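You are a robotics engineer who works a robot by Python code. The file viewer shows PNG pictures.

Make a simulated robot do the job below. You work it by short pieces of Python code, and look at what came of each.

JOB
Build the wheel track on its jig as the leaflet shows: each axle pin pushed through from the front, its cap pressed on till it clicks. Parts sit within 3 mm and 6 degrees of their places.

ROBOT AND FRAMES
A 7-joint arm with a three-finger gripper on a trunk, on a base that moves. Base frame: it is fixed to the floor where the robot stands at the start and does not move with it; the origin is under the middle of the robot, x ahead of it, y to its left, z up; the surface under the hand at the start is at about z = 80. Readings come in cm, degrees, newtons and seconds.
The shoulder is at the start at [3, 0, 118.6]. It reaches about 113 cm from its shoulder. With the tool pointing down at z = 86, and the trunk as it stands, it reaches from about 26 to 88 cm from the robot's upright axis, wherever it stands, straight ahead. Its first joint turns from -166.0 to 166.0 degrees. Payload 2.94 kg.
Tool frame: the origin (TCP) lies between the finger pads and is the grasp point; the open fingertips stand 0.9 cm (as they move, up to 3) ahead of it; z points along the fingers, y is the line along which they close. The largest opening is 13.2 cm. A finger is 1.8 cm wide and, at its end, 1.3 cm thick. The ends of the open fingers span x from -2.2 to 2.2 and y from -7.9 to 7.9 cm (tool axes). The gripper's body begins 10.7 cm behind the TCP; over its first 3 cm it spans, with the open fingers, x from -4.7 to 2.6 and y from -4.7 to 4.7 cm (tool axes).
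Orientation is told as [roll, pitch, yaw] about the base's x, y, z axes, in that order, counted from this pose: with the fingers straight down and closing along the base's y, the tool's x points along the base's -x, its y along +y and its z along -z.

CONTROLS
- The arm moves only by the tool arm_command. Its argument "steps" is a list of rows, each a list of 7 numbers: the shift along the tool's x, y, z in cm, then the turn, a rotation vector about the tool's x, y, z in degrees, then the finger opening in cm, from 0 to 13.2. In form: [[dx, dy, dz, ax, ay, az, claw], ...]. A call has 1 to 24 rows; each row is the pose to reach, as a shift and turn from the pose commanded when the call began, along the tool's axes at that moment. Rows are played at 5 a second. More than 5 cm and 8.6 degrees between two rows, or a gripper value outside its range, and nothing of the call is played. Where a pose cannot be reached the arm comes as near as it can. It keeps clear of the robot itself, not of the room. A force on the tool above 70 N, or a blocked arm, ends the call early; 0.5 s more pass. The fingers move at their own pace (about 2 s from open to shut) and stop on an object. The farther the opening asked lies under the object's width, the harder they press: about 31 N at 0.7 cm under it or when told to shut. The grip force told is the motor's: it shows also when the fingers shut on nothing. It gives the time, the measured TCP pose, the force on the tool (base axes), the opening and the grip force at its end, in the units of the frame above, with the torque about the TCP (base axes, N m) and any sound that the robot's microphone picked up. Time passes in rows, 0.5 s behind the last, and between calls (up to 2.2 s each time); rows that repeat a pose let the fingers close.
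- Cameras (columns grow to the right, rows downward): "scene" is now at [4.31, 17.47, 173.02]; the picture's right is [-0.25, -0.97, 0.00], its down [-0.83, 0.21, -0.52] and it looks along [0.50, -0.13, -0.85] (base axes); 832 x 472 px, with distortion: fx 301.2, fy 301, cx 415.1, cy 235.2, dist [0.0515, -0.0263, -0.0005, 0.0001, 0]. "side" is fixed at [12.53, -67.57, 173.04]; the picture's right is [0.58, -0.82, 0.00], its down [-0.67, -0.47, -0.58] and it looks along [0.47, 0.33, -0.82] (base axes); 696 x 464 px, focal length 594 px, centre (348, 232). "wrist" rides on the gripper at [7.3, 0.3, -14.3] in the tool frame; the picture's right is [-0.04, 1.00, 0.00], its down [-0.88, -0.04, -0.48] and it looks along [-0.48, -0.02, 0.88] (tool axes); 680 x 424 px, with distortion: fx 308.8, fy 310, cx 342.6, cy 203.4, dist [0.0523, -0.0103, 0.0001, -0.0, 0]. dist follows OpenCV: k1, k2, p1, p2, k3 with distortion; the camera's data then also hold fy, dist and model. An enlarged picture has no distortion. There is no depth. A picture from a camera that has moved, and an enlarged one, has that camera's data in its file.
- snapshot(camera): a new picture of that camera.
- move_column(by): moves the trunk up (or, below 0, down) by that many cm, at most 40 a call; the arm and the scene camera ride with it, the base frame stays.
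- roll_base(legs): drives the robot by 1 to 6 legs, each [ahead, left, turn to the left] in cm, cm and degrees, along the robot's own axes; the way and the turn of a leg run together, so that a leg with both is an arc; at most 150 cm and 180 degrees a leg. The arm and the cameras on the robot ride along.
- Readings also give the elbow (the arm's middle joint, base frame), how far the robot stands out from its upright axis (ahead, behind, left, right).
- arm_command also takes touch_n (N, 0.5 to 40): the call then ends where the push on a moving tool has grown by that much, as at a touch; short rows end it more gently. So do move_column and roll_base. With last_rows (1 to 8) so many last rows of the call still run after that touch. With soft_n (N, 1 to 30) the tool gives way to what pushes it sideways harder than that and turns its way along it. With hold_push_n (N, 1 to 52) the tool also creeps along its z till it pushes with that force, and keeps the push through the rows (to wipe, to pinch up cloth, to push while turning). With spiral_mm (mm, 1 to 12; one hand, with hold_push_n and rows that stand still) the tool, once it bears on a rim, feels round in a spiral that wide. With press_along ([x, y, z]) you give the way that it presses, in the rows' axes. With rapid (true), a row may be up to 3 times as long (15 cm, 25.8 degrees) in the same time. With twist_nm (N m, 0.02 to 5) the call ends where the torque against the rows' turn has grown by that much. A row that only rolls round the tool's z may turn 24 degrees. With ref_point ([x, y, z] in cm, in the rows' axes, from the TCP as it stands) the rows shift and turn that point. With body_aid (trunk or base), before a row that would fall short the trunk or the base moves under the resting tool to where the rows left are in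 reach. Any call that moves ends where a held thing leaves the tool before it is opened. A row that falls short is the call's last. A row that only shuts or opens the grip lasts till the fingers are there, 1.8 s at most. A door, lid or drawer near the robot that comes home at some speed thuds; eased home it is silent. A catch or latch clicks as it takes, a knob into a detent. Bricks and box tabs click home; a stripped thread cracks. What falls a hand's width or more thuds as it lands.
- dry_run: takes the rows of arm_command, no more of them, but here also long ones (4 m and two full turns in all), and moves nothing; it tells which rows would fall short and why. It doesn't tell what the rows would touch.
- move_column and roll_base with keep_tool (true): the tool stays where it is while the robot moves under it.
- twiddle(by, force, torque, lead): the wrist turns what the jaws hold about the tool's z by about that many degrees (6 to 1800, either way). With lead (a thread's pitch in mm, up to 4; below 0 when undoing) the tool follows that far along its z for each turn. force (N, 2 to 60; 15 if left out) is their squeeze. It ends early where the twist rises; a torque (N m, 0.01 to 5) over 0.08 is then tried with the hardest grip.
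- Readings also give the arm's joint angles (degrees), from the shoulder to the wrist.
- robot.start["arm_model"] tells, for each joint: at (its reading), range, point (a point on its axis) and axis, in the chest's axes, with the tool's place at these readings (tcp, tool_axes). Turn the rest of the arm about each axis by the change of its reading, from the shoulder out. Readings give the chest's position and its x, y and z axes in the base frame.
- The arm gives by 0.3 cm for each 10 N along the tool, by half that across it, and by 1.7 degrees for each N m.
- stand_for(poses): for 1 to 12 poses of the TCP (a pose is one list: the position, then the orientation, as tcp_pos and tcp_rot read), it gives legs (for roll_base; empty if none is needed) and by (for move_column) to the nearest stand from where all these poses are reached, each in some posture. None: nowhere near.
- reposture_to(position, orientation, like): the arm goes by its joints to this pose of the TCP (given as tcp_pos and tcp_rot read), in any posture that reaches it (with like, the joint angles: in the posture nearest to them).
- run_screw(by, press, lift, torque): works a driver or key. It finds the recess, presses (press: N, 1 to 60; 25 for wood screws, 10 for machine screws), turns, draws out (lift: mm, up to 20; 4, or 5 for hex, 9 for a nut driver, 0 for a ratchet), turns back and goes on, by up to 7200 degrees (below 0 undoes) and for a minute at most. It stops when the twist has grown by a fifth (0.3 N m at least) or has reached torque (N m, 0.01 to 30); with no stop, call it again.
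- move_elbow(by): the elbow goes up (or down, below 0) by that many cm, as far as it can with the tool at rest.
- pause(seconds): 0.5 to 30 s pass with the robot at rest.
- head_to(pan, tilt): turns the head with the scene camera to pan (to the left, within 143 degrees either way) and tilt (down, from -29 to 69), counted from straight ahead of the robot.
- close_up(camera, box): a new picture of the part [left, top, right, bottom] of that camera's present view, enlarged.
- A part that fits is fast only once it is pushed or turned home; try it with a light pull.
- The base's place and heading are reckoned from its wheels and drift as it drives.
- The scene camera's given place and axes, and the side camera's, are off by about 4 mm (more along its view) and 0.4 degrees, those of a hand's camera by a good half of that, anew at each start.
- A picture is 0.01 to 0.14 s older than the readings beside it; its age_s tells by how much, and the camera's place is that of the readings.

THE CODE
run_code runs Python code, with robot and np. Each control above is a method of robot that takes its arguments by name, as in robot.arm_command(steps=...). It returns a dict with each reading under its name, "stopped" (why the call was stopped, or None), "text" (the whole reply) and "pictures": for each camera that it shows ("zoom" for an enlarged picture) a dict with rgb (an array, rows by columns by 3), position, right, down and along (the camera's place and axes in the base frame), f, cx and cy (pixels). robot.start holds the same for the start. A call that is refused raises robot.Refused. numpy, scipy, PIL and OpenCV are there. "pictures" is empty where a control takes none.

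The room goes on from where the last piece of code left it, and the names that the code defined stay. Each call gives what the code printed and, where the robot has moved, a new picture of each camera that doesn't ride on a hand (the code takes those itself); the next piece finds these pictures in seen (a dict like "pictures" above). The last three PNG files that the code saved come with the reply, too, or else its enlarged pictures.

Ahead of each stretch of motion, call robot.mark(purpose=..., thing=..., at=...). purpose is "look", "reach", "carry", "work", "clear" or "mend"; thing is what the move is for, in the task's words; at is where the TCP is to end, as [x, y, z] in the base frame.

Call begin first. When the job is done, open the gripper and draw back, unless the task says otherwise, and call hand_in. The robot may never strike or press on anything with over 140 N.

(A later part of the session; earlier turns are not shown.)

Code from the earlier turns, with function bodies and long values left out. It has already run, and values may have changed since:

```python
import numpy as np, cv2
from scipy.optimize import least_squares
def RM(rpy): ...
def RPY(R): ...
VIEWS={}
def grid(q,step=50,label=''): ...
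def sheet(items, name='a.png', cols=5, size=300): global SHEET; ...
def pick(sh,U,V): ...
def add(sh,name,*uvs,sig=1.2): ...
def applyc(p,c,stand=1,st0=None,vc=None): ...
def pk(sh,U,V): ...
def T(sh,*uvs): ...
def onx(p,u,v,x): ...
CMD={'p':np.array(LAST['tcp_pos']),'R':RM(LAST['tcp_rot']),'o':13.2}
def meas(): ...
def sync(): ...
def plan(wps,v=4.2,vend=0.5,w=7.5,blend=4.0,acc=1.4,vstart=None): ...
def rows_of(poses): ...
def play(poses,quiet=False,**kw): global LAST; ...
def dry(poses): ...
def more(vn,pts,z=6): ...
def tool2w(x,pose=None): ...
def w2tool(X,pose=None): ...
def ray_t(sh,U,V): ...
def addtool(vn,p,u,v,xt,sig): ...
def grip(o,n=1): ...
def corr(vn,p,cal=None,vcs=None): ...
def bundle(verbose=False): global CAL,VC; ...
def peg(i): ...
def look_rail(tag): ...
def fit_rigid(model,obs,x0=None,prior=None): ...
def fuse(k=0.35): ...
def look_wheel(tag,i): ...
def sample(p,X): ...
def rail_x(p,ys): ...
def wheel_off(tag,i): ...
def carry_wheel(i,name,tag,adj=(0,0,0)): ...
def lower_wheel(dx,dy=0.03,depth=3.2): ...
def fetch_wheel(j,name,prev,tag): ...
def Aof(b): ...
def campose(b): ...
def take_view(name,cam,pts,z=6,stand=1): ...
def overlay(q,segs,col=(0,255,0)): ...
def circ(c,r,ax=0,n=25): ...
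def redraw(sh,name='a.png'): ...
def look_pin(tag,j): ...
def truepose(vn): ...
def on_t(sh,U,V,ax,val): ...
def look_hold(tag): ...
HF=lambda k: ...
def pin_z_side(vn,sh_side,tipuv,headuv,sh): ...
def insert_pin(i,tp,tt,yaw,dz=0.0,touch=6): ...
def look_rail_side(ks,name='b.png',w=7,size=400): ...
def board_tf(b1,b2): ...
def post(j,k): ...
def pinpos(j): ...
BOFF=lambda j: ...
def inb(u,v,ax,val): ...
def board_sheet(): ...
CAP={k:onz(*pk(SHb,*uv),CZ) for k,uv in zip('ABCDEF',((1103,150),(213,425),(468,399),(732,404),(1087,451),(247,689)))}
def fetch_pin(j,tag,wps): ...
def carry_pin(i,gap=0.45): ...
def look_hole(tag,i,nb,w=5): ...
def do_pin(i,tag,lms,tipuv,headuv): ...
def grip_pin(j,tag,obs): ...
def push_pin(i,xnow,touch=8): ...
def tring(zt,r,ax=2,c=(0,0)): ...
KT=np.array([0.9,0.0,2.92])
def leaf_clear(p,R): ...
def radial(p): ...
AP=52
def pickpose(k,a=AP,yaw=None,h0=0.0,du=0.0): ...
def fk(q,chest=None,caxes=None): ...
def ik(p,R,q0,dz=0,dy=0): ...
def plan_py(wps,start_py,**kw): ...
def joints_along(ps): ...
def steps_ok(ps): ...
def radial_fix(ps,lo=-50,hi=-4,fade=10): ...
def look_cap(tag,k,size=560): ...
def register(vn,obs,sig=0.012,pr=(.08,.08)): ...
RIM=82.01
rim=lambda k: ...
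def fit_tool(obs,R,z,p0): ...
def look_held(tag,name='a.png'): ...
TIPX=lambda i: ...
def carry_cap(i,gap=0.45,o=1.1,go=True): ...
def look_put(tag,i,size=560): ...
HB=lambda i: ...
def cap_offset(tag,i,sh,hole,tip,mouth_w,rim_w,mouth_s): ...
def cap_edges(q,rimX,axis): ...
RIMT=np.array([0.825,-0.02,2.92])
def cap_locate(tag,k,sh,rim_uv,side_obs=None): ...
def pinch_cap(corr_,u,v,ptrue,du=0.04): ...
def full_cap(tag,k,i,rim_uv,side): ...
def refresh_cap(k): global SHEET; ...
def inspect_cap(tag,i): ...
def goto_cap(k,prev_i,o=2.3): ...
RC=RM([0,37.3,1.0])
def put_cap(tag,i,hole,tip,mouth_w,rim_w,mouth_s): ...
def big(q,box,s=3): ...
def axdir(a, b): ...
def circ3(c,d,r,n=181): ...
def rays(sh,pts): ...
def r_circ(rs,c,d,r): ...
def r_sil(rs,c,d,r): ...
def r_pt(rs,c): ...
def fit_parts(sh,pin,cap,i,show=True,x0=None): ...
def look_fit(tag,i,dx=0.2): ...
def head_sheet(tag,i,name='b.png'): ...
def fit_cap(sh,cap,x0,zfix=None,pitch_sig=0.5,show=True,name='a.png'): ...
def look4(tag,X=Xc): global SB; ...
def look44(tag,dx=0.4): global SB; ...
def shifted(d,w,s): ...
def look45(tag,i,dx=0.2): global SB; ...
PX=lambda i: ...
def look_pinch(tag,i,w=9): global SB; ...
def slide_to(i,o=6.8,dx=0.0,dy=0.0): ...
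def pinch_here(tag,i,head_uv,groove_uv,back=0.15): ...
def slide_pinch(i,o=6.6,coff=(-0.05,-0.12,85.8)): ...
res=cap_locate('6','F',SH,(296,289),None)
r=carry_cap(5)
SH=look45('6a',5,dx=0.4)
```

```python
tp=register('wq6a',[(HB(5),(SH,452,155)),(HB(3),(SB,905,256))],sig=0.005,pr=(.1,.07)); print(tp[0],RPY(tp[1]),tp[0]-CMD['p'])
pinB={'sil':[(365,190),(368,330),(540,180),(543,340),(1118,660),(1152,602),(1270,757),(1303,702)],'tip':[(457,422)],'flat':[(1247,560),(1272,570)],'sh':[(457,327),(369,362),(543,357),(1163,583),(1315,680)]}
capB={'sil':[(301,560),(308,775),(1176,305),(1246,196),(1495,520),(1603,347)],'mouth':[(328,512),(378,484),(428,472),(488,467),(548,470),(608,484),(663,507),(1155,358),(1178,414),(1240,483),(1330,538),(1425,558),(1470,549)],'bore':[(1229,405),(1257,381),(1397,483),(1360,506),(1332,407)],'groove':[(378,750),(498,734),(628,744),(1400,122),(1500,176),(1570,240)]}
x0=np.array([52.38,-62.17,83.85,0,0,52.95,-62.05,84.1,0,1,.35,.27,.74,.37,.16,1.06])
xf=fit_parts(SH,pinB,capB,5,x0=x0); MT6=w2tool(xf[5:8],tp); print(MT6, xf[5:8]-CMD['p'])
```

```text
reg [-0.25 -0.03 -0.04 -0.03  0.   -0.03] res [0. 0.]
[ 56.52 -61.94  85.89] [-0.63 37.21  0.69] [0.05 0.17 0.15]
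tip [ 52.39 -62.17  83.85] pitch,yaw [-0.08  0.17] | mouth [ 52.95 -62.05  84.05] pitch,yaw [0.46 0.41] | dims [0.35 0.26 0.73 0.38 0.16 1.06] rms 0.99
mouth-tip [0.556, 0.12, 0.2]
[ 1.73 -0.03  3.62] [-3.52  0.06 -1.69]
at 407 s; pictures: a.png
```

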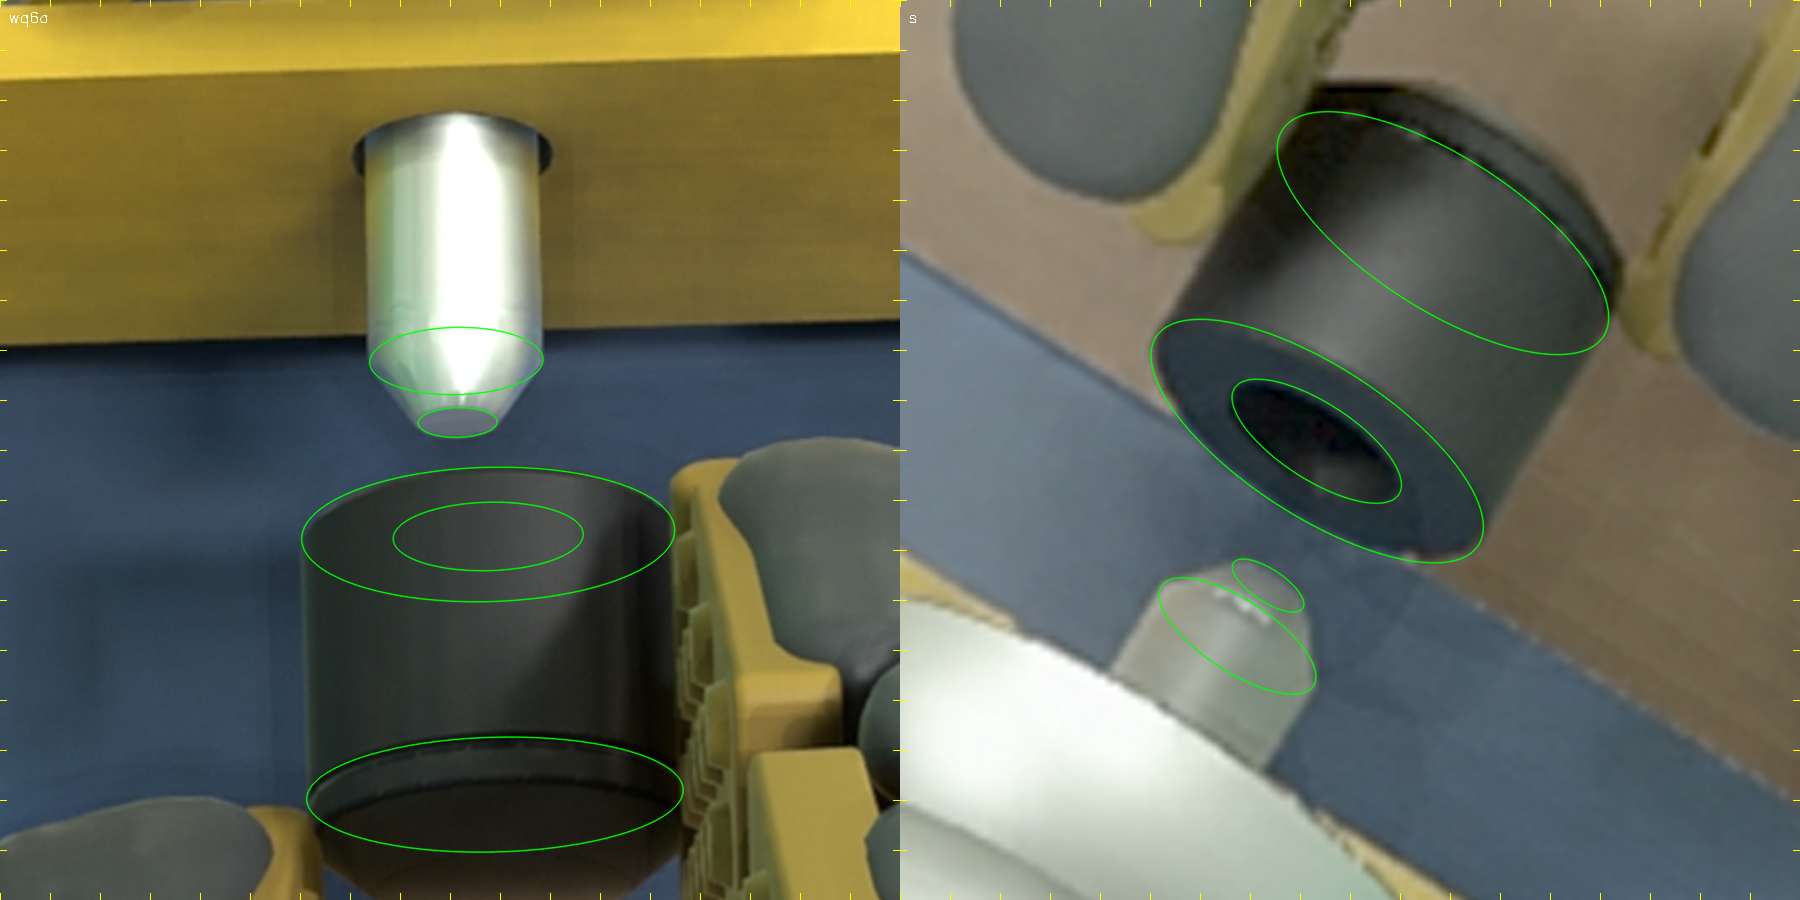

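```python
def npatch(p,n0,half,sc):
    """resample picture p round normalised coords n0, sc px per unit"""
    k=p['f']/sc; M=np.array([[k,0,p['cx']+p['f']*n0[0]-k*half[0]],[0,k,p['cy']+p['f']*n0[1]-k*half[1]]])
    g=cv2.cvtColor(np.ascontiguousarray(p['rgb']),cv2.COLOR_RGB2GRAY).astype(np.float32)**0.6
    return cv2.warpAffine(g,M,(2*half[0]+1,2*half[1]+1),flags=cv2.INTER_CUBIC|cv2.WARP_INVERSE_MAP,borderMode=cv2.BORDER_REPLICATE)
def ncoord(pc,X): d=np.array(X)-pc['position']; return np.array([d@pc['right'],d@pc['down']])/(d@pc['along'])
def track(p0,p1,n0,n1,half,sc,srch=45):
    a=npatch(p0,n0,half,sc); b=npatch(p1,n1,(half[0]+srch,half[1]+srch),sc)
    ed=lambda g:cv2.GaussianBlur(g,(0,0),1.5)-cv2.GaussianBlur(g,(0,0),7)
    m=cv2.matchTemplate(ed(b),ed(a),cv2.TM_CCOEFF_NORMED); _,s,_,(x,y)=cv2.minMaxLoc(m)
    sub=lambda l,c,r:0.5*(l-r)/(l-2*c+r)
    dx=sub(*m[y,x-1:x+2]) if 0<x<m.shape[1]-1 else 0; dy=sub(*m[y-1:y+2,x]) if 0<y<m.shape[0]-1 else 0
    return n1+np.array([x+dx-srch,y+dy-srch])/sc,s
def set_ref(tag,i,tip,mouth,anchor=None):
    global REF; REF=dict(w=VIEWS['wq'+tag]['pics']['z6'],wc=corr('wq'+tag,VIEWS['wq'+tag]['pics']['z6']),s=VIEWS['s']['pics']['z6'],tip=tip.copy(),mouth=mouth.copy(),cmd=CMD['p'].copy(),i=i,anchor=HB(i)+[0.1,0,0.15] if anchor is None else anchor)
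def offset_now(tag):
    w1=VIEWS['wq'+tag]['pics']['z6']; s1=VIEWS['s']['pics']['z6']; wc=REF['wc']; sc_=corr('s',REF['s']); g=CMD['p']-REF['cmd']
    Dw=(REF['mouth']-wc['position'])@wc['along']; Ds=(REF['mouth']-sc_['position'])@sc_['along']
    H=REF['anchor']; C=REF['mouth']+[1.15,0,0.45]; Cw=REF['mouth']+[0.55,0,0.5]
    nh,s_h=track(REF['w'],w1,ncoord(wc,H),ncoord(wc,H-g),(95,45),150*Dw)
    nc,s_c=track(REF['w'],w1,ncoord(wc,Cw),ncoord(wc,Cw),(135,80),150*Dw,srch=12)
    ns,s_s=track(REF['s'],s1,ncoord(sc_,C),ncoord(sc_,C+g),(110,85),150*Ds)
    res=lambda d:np.concatenate([(ncoord(wc,H-d)-nh)*Dw,(ncoord(sc_,C+d)-ns)*Ds])
    s=least_squares(res,g); d=s.x; off=REF['mouth']+d-REF['tip']
    print('match',np.round([s_h,s_c,s_s],2),'slip',((nc-ncoord(wc,Cw))*Dw).round(3).tolist(),'res',s.fun.round(3).tolist()); print('landing error',(d-g).round(3).tolist(),' mouth-tip',off.round(3).tolist())
    return off
set_ref('6a',5,xf[:3],xf[5:8]); offset_now('6a')
p0=CMD['p'].copy()
robot.mark(purpose='work',thing='cap',at=list(p0+[-1.5,-0.12,-0.15]))
r=play([(p0+[-0.3,-0.1,-0.13],RC,1.1),(p0+[-0.52,-0.12,-0.15],RC,1.1),(p0+[-0.65,-0.12,-0.15],RC,1.1)])
SH=look45('6b',5,dx=0.2); off=offset_now('6b')
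```

```text
match [1.   0.97 0.98] slip [0.0, -0.0] res [-0.0, 0.0, 0.0, 0.0]
landing error [-0.0, 0.0, 0.0]  mouth-tip [0.556, 0.12, 0.2]
t 408.0 pos [55.88, -62.01, 85.69] rot [-0.4, 37.2, 0.7] F [0.1, -0.3, -0.2] T [0.02, 0.02, 0.03] op 1.47 gf 11.9 | None ["joints allow a turn about the tool's z of: [190.0, -140.0]"]
   n 3 err [0.07 0.22 0.1 ] [-0.32 -0.1  -0.06] J [29.6, 63.4, 16.6, 46.1, -18.1, 86.7, -24.0]
cam pose [ 56.07 -61.97  85.9 ] [-0.44 37.14  0.73]
match [0.95 0.91 0.84] slip [0.001, -0.002] res [-0.006, 0.001, 0.005, 0.003]
landing error [0.047, 0.057, 0.057]  mouth-tip [-0.048, 0.057, 0.107]
at 408 s; pictures: scene, side, b.png, a.png
```

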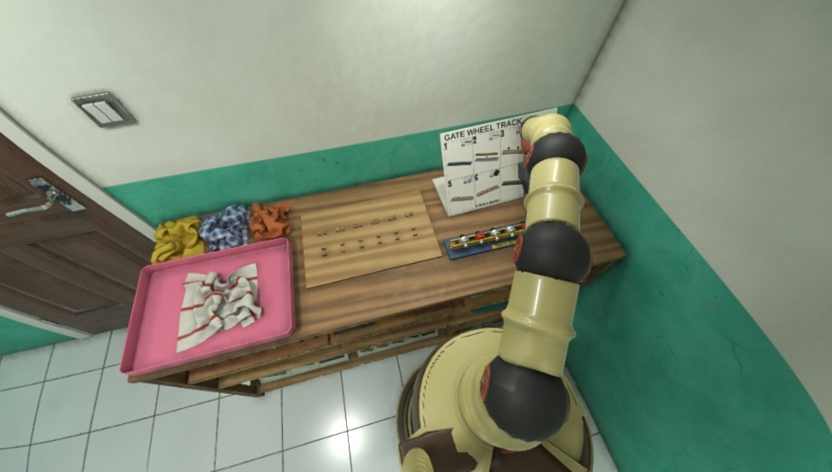

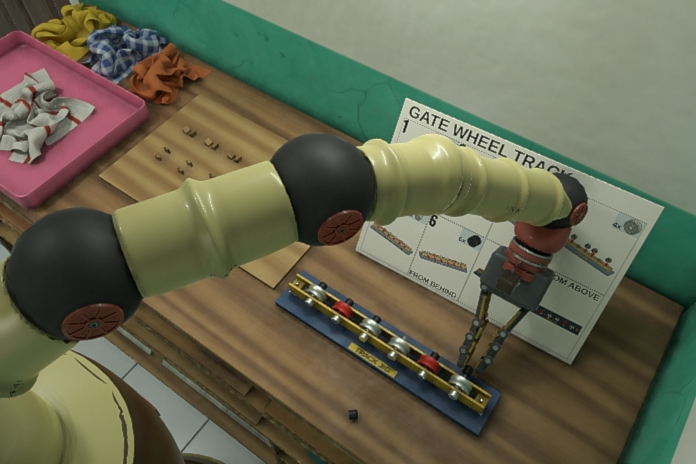

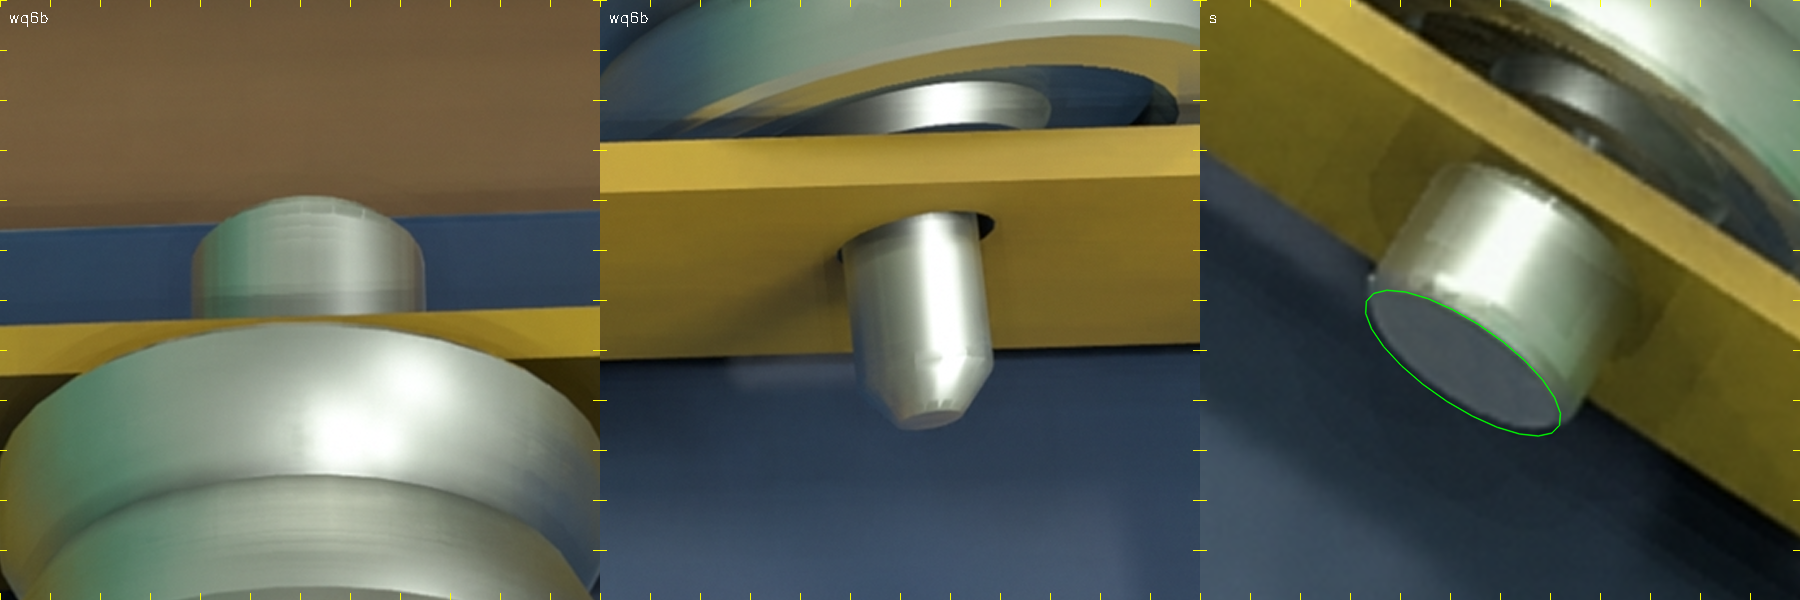

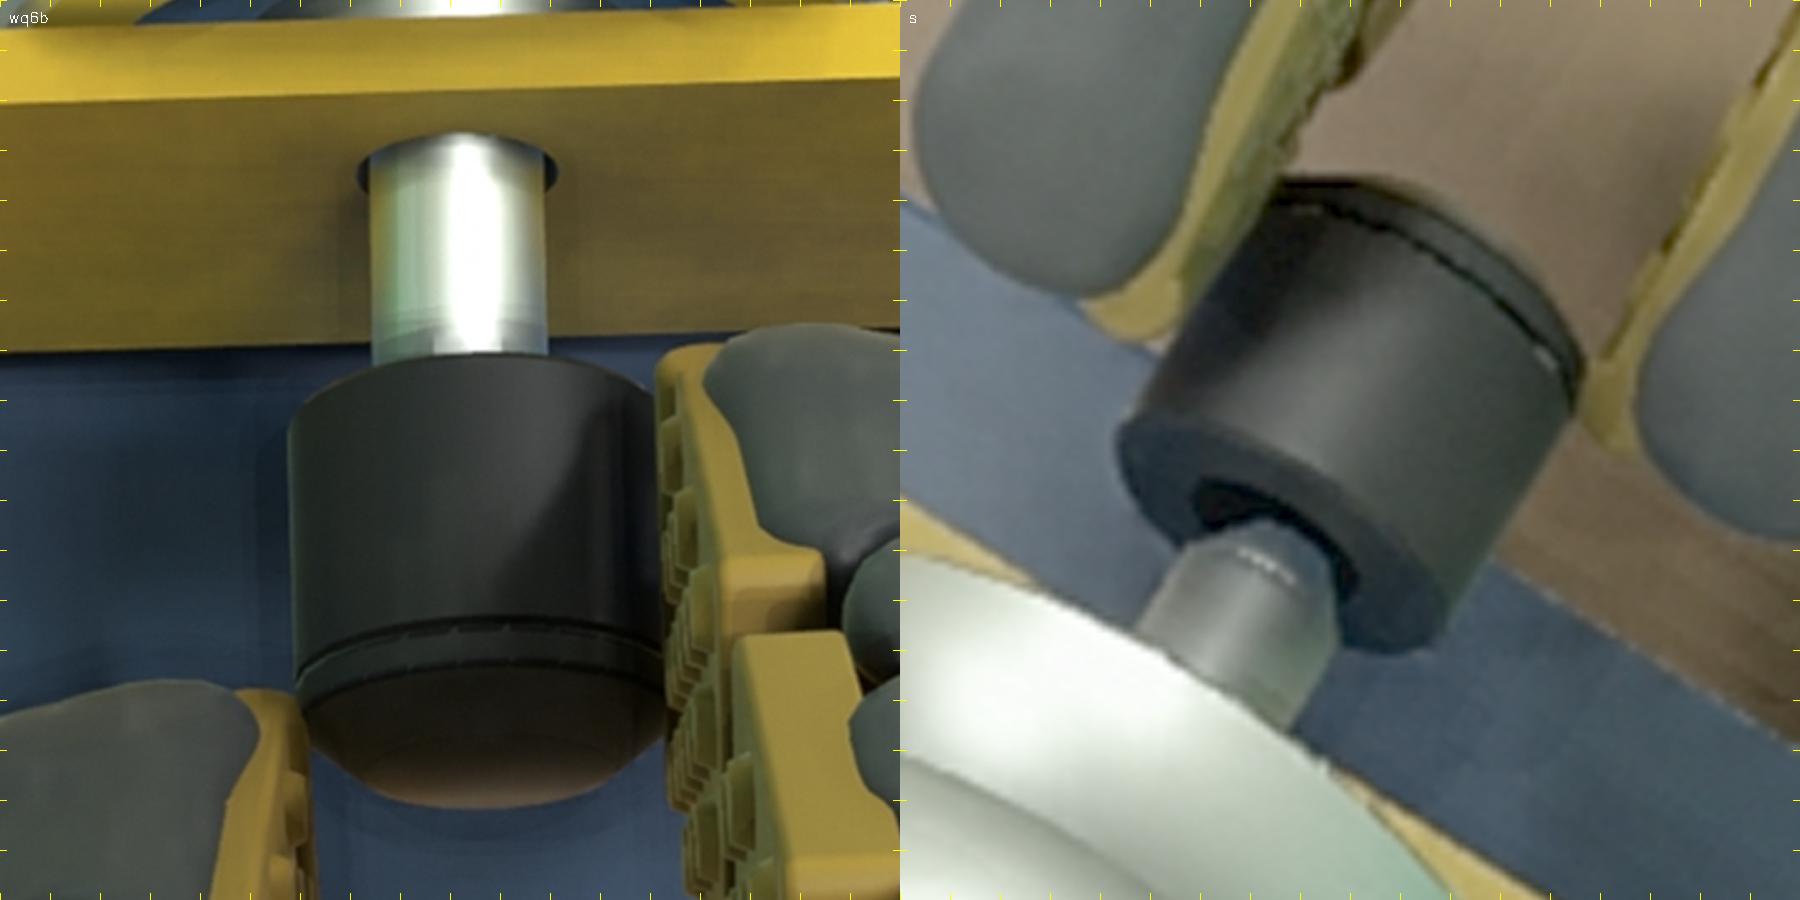

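```python
p0=CMD['p'].copy()
r=play([(p0+[-0.07,-0.035,-0.03],RC,1.1)])
SH=look45('6c',5,dx=0.2); off=offset_now('6c')
```

```text
t 408.7 pos [55.76, -61.98, 85.72] rot [-0.4, 37.2, 0.7] F [0.4, 0.5, -0.2] T [0.02, 0.01, 0.01] op 1.47 gf 12.1 | None ["joints allow a turn about the tool's z of: [190.0, -140.0]"]
   n 1 err [0.02 0.28 0.16] [-0.32 -0.1  -0.06] J [29.7, 63.2, 16.7, 46.3, -18.2, 86.6, -24.0]
cam pose [ 55.89 -61.92  85.73] [-0.43 37.13  0.78]
match [0.94 0.88 0.83] slip [0.002, 0.001] res [-0.005, 0.001, 0.005, 0.002]
landing error [0.002, 0.017, 0.074]  mouth-tip [-0.163, -0.018, 0.094]
at 409 s; pictures: scene, side, b.png, a.png
```

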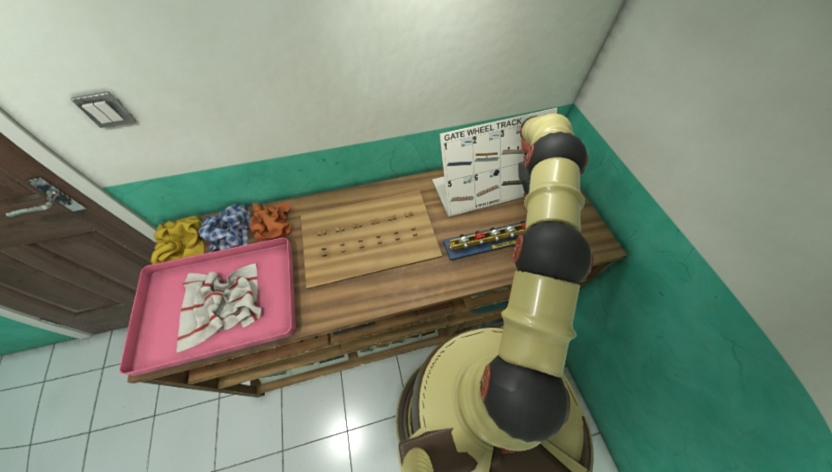

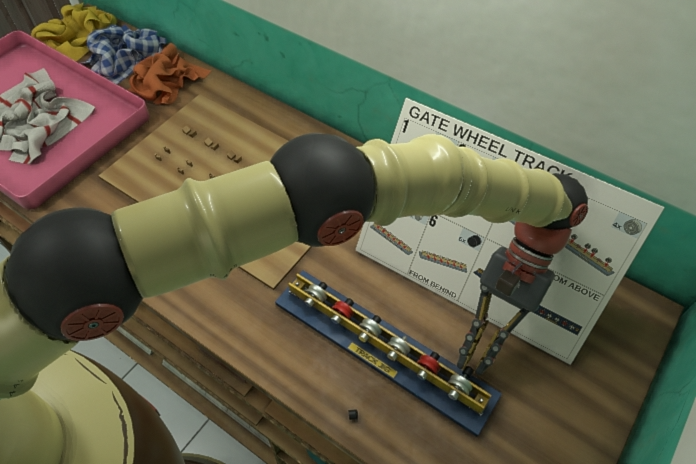

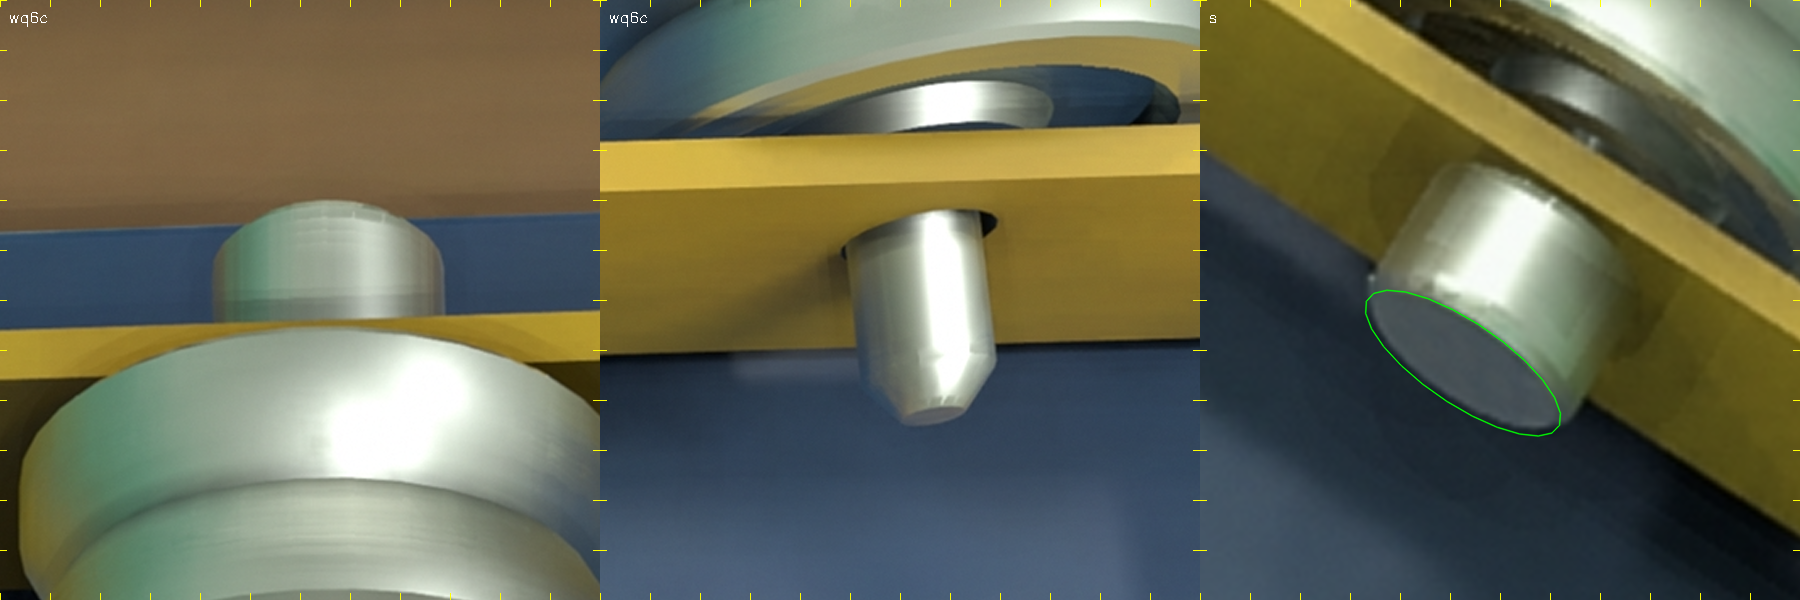

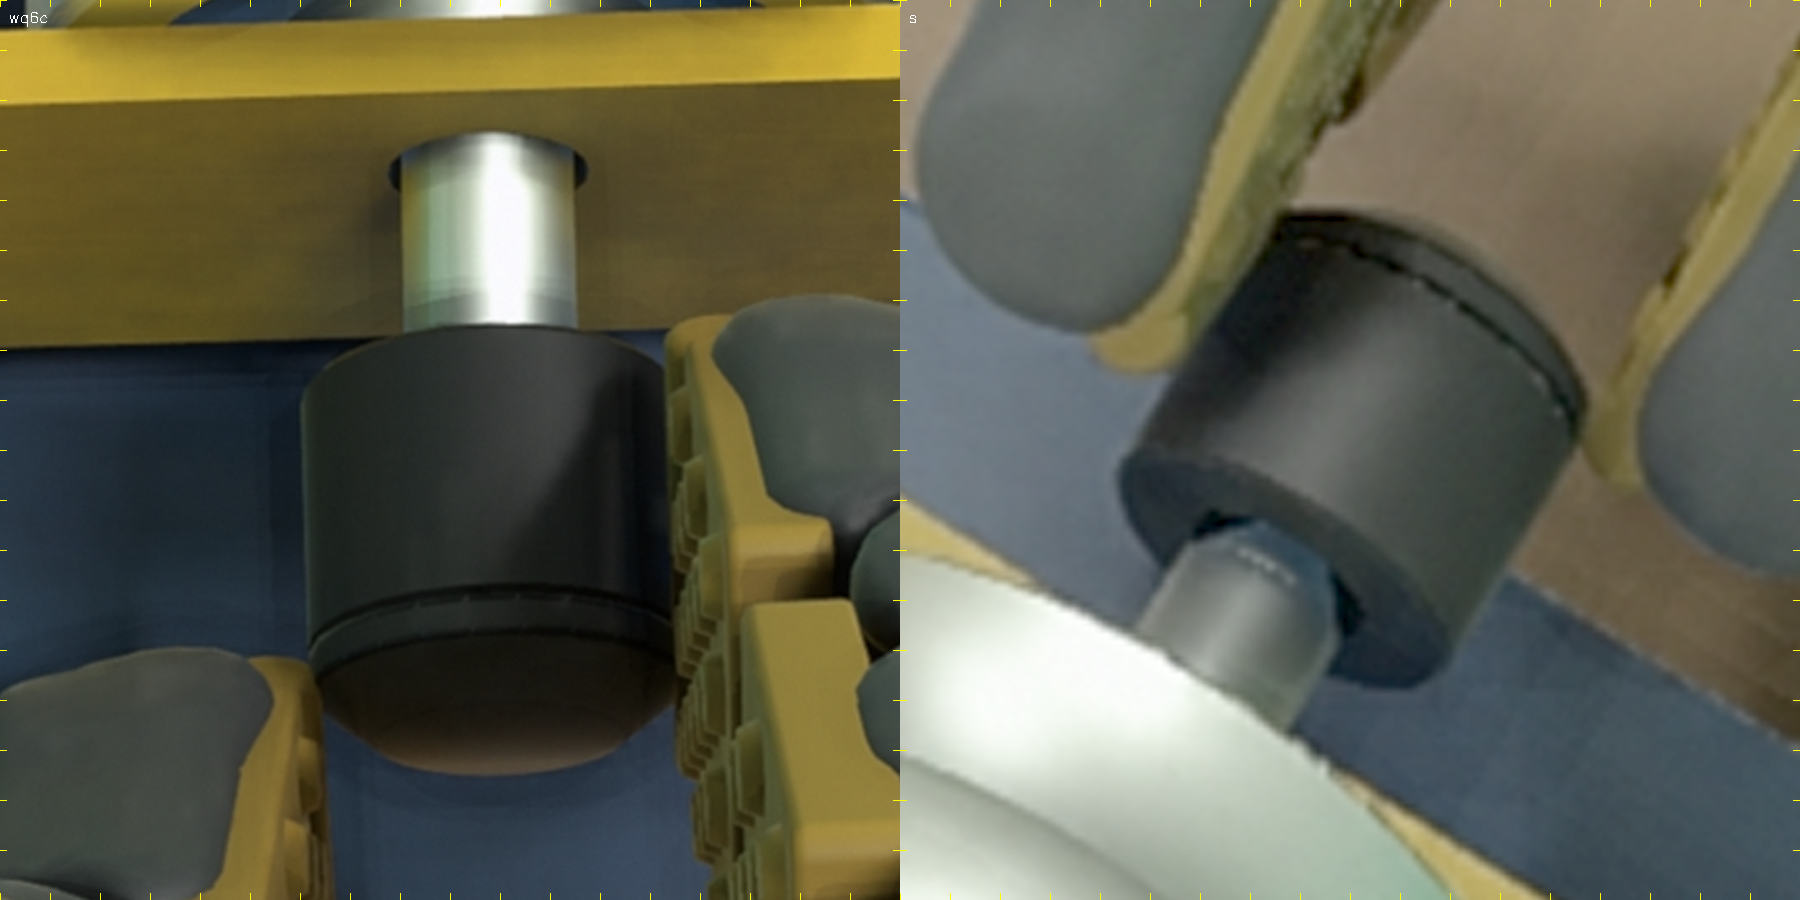

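```python
p0=CMD['p'].copy()
r=play([(p0+[-0.30,0.01,-0.04],RC,1.1)])
SH=look45('6d',5,dx=0.0); off=offset_now('6d')
```

```text
t 409.3 pos [55.42, -62.04, 85.64] rot [-0.4, 37.0, 0.7] F [-0.2, 0.2, -0.7] T [0.03, -0.02, -0.02] op 1.47 gf 11.9 | None ["joints allow a turn about the tool's z of: [190.0, -140.0]"]
   n 1 err [-0.02  0.21  0.12] [-0.31 -0.3  -0.06] J [29.8, 62.7, 17.1, 46.8, -18.2, 86.2, -24.0]
cam pose [ 55.64 -61.93  85.66] [-0.52 36.99  0.75]
match [0.74 0.83 0.83] slip [-0.001, -0.001] res [-0.006, 0.001, 0.005, 0.002]
landing error [0.004, 0.041, 0.085]  mouth-tip [-0.46, 0.016, 0.065]
at 409 s; pictures: scene, side, b.png, a.png
```

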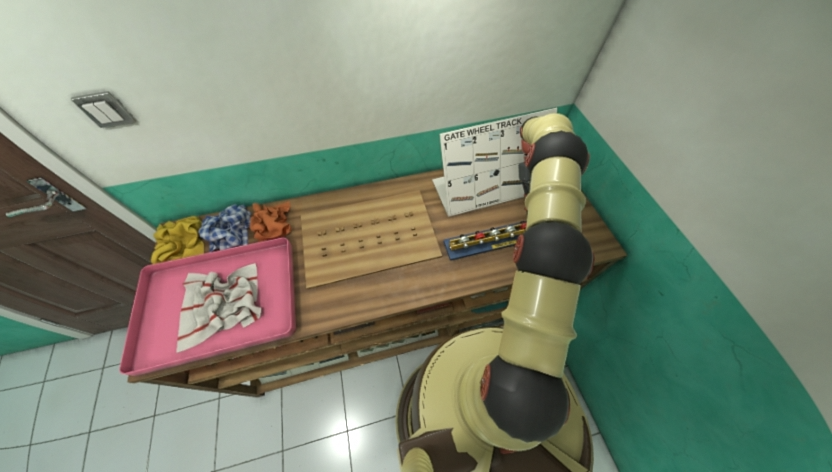

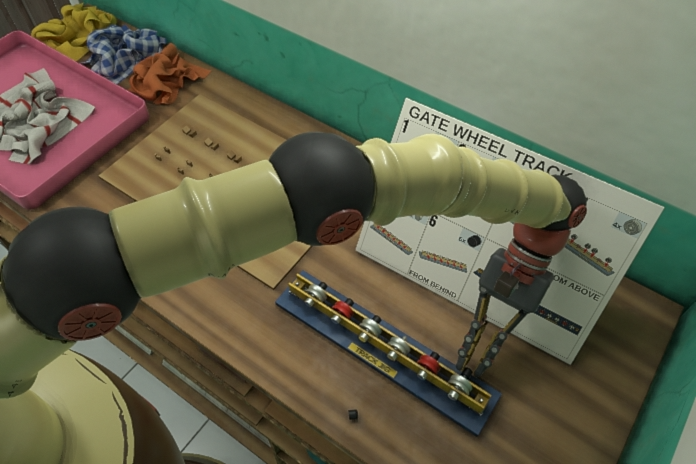

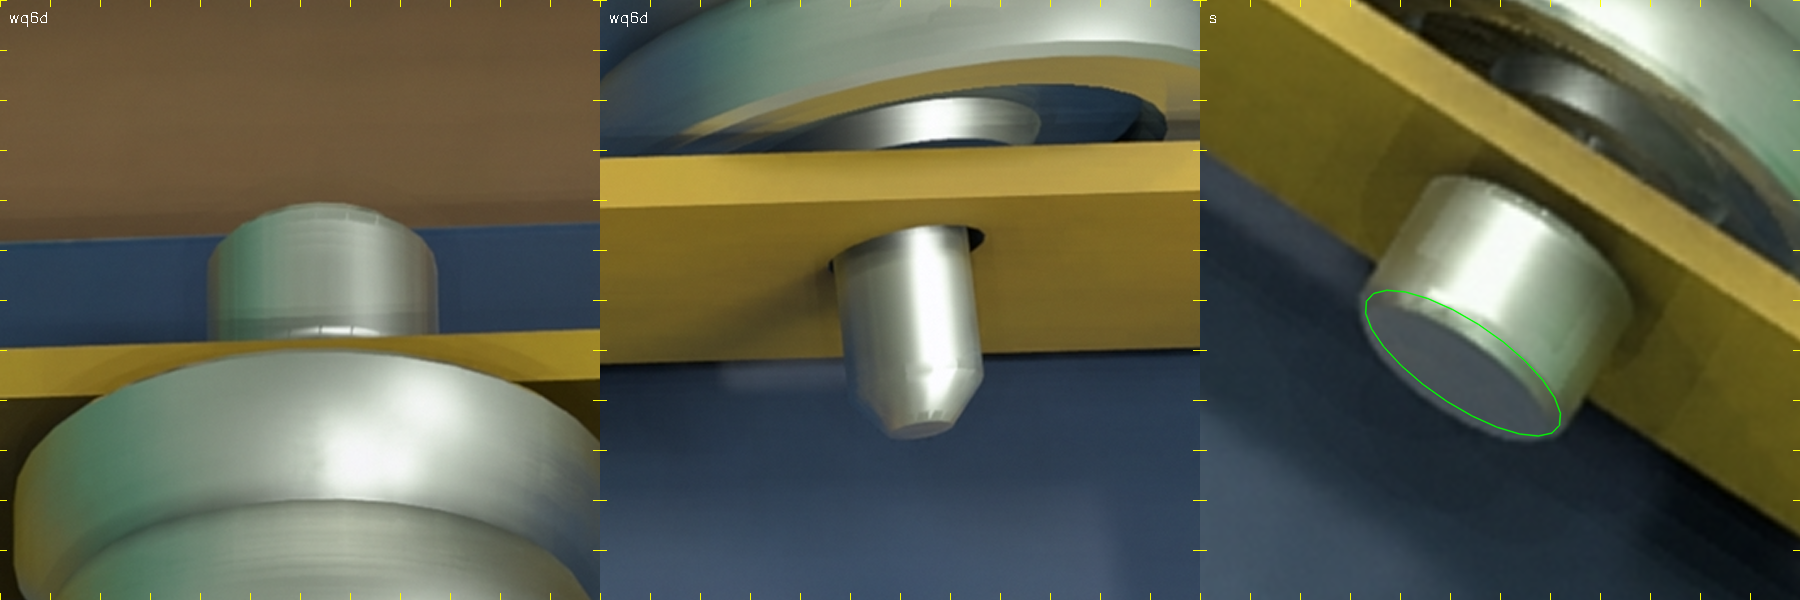

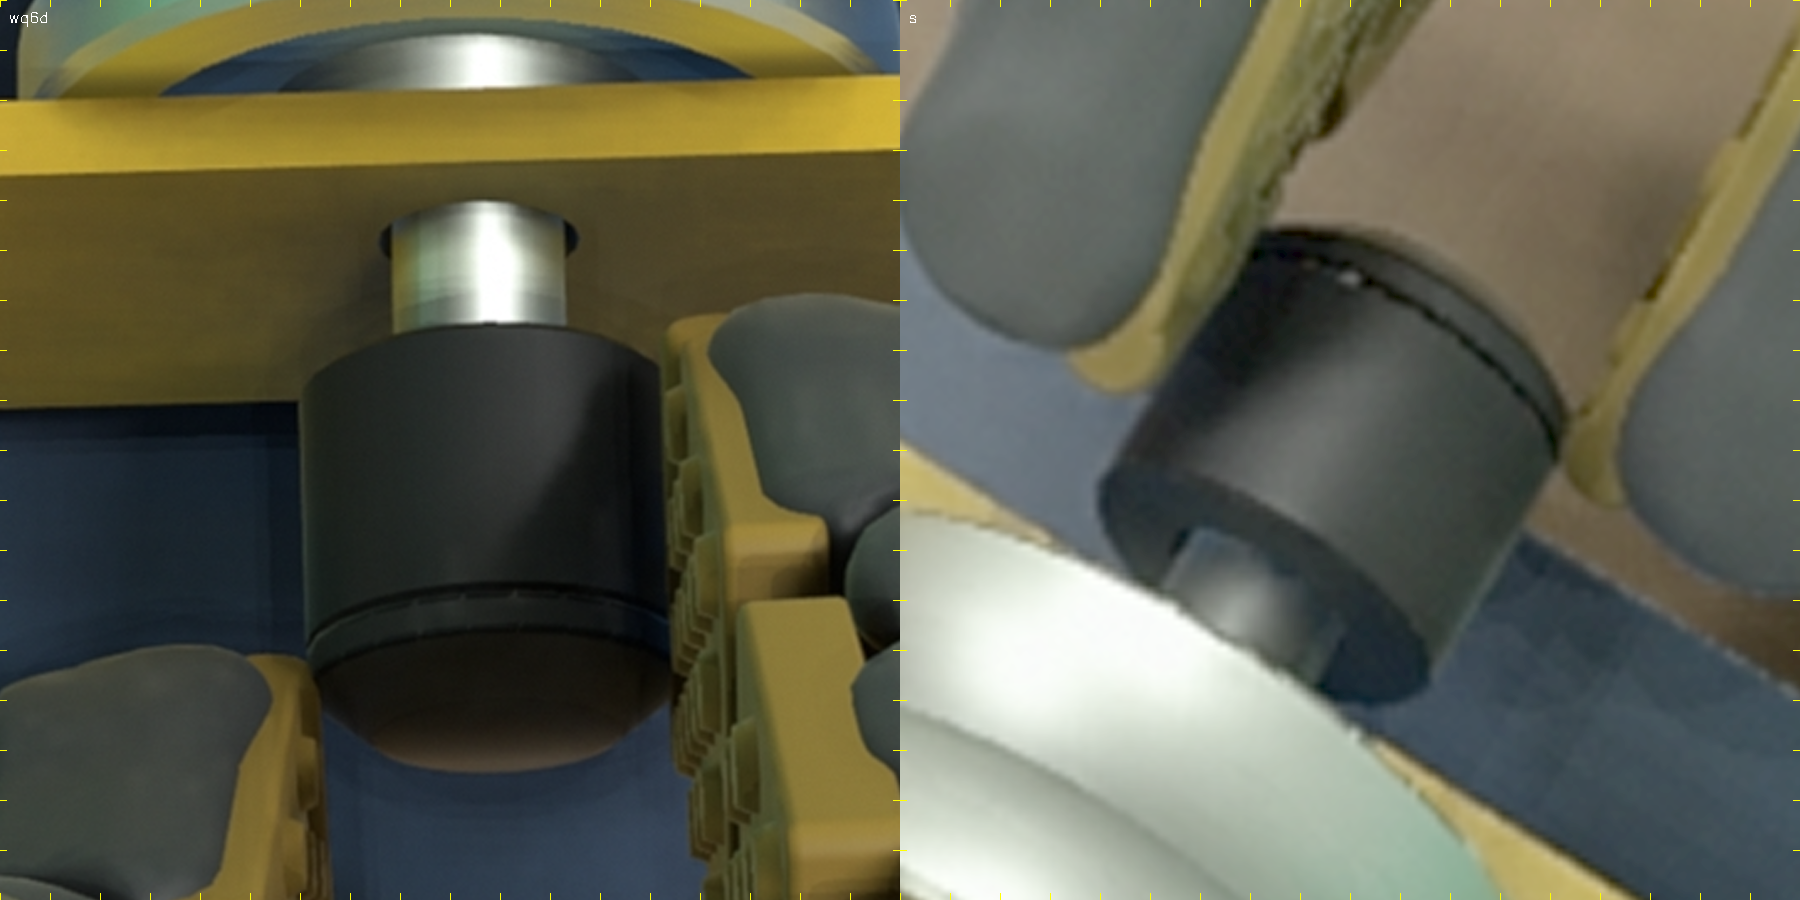

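```python
p0=CMD['p'].copy()
r=play([(p0+[-x,-0.01,-0.025],RC,1.1) for x in (0.13,0.28,0.43,0.57)])
SH=look45('6e',5,dx=-0.3); off=offset_now('6e')
```

```text
t 410.4 pos [54.87, -62.09, 85.78] rot [-0.4, 37.2, 0.9] F [0.2, 0.7, 0.2] T [-0.01, 0.01, -0.01] op 1.47 gf 11.6 | None ["joints allow a turn about the tool's z of: [190.0, -140.0]"]
   n 4 err [-0.    0.17  0.28] [-0.32 -0.11  0.14] J [30.0, 61.6, 17.8, 48.0, -18.3, 85.3, -23.8]
cam pose [ 54.98 -61.95  85.59] [-0.48 37.19  0.67]
match [0.18 0.79 0.81] slip [0.002, -0.001] res [-0.172, 0.021, 0.149, 0.07]
landing error [-0.104, -0.108, 0.354]  mouth-tip [-1.138, -0.143, 0.309]
at 410 s; pictures: scene, side, b.png, a.png
```

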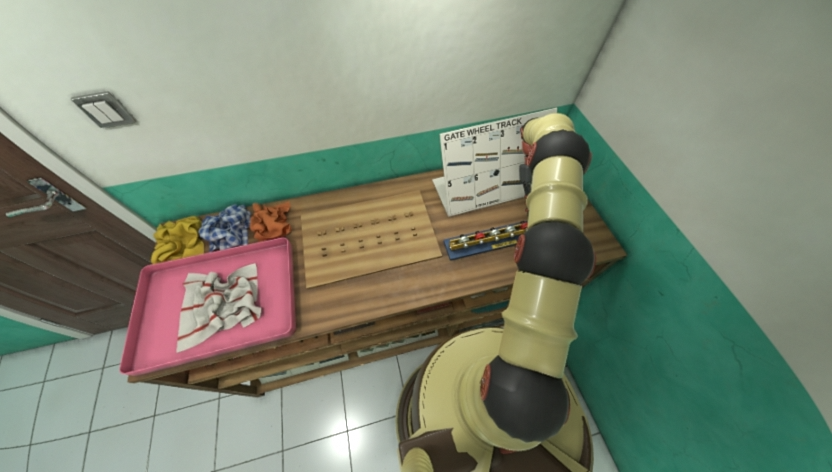

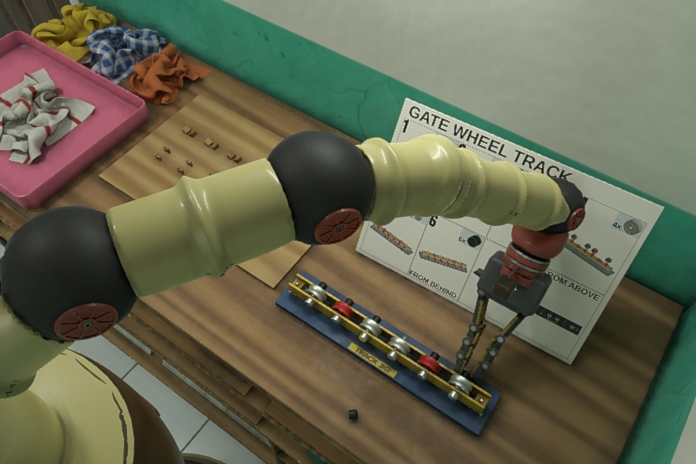

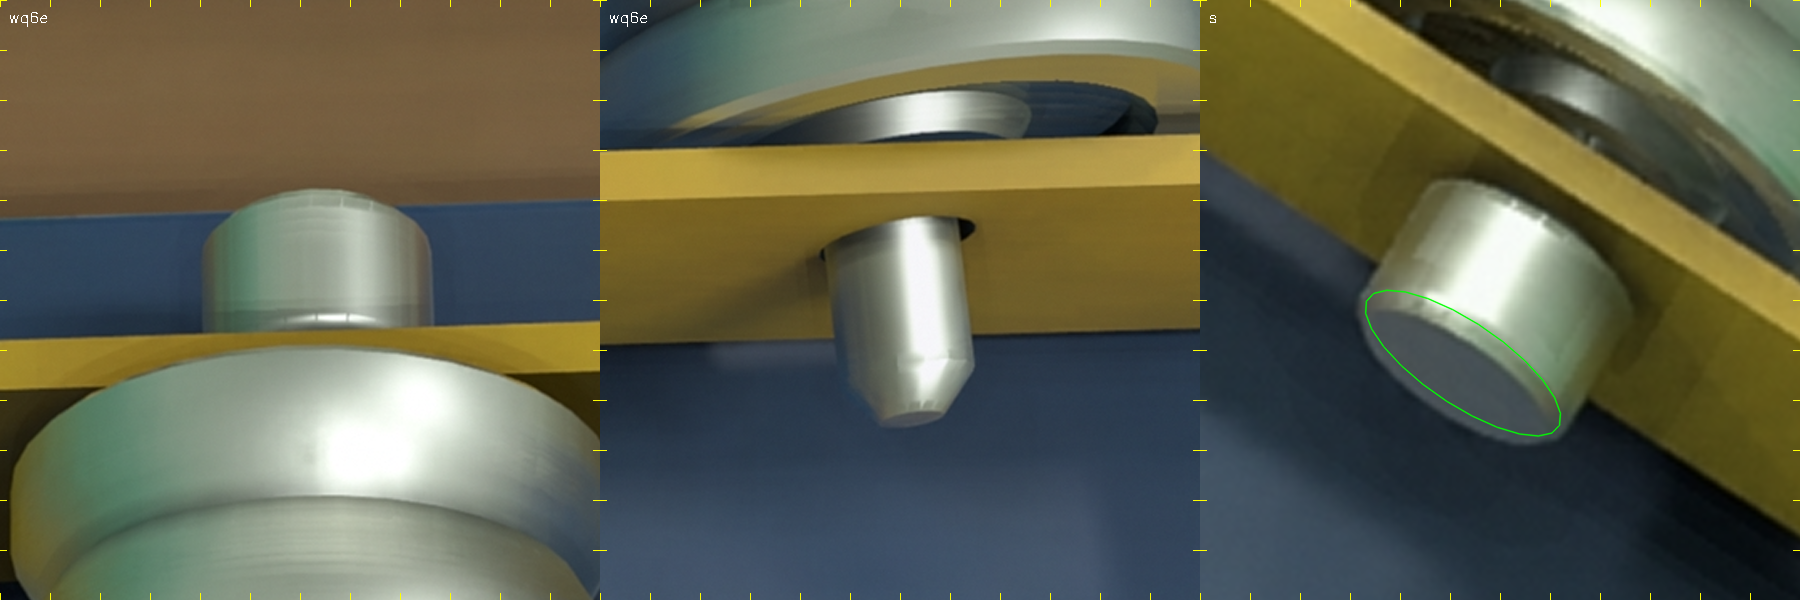

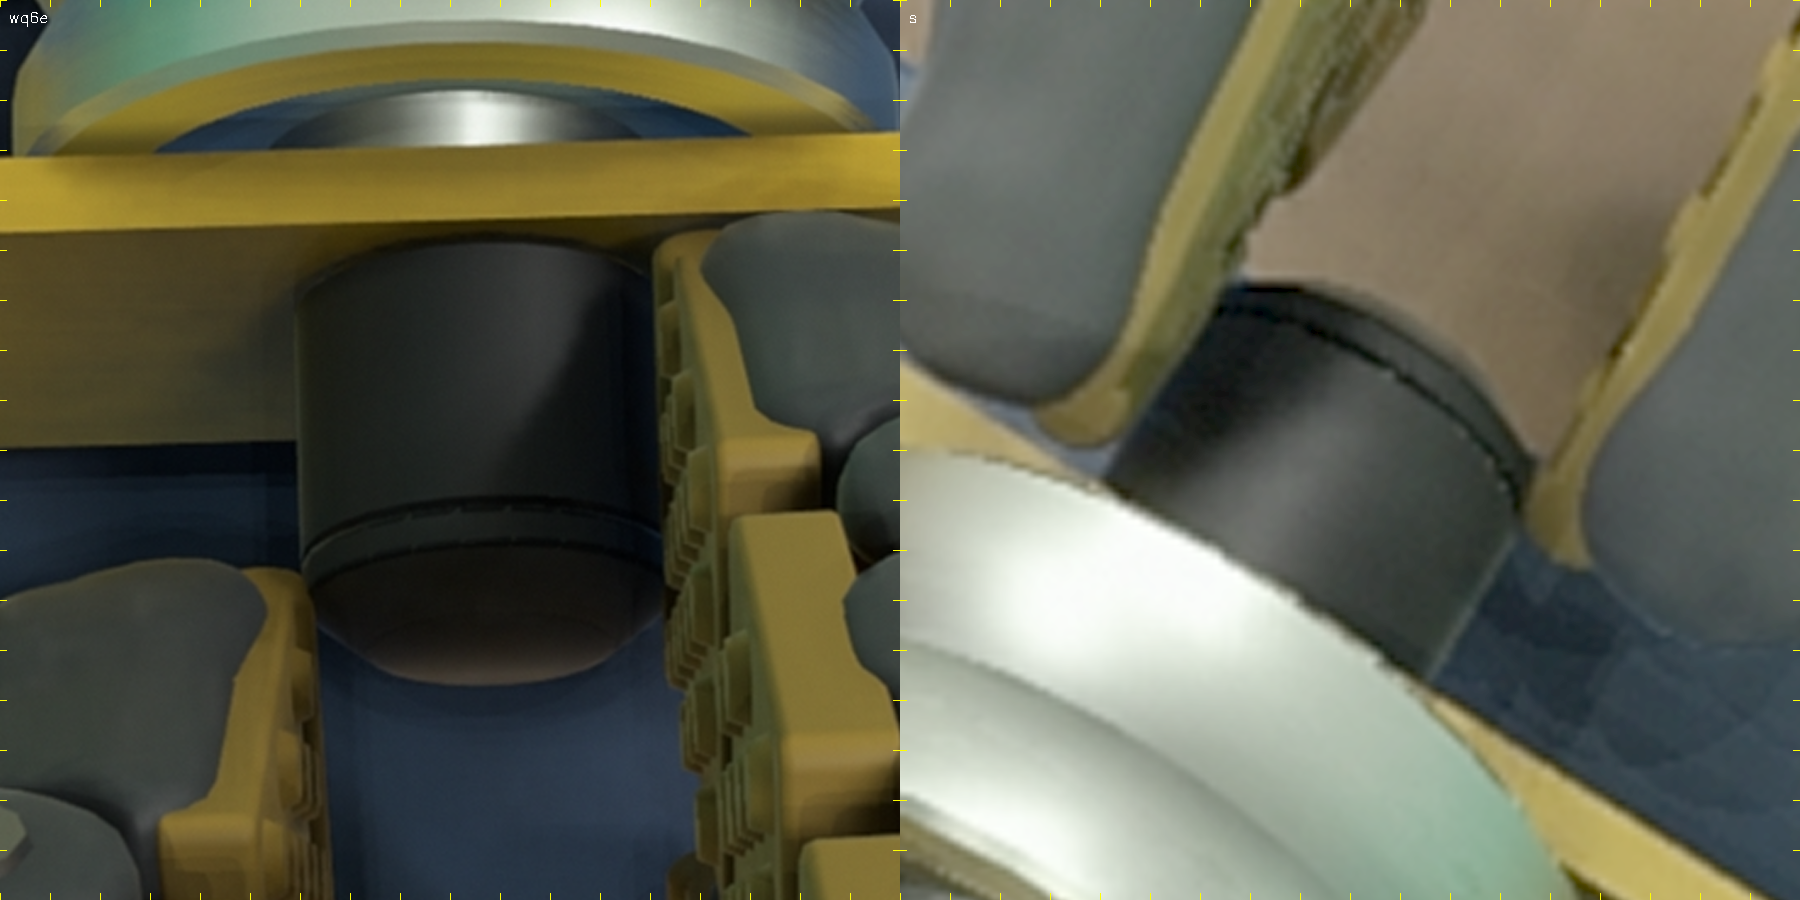

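```python
Xc=np.array([37.71,-50.69,80.72]); more('s',{'fc':Xc},z=6); take_view('cf6','scene',{'fc':Xc})
SH=sheet([('s','fc',Xc,4),('cf6','fc',Xc,4)],'a.png',cols=2,size=600)
```

```text
at 410 s; pictures: a.png
```

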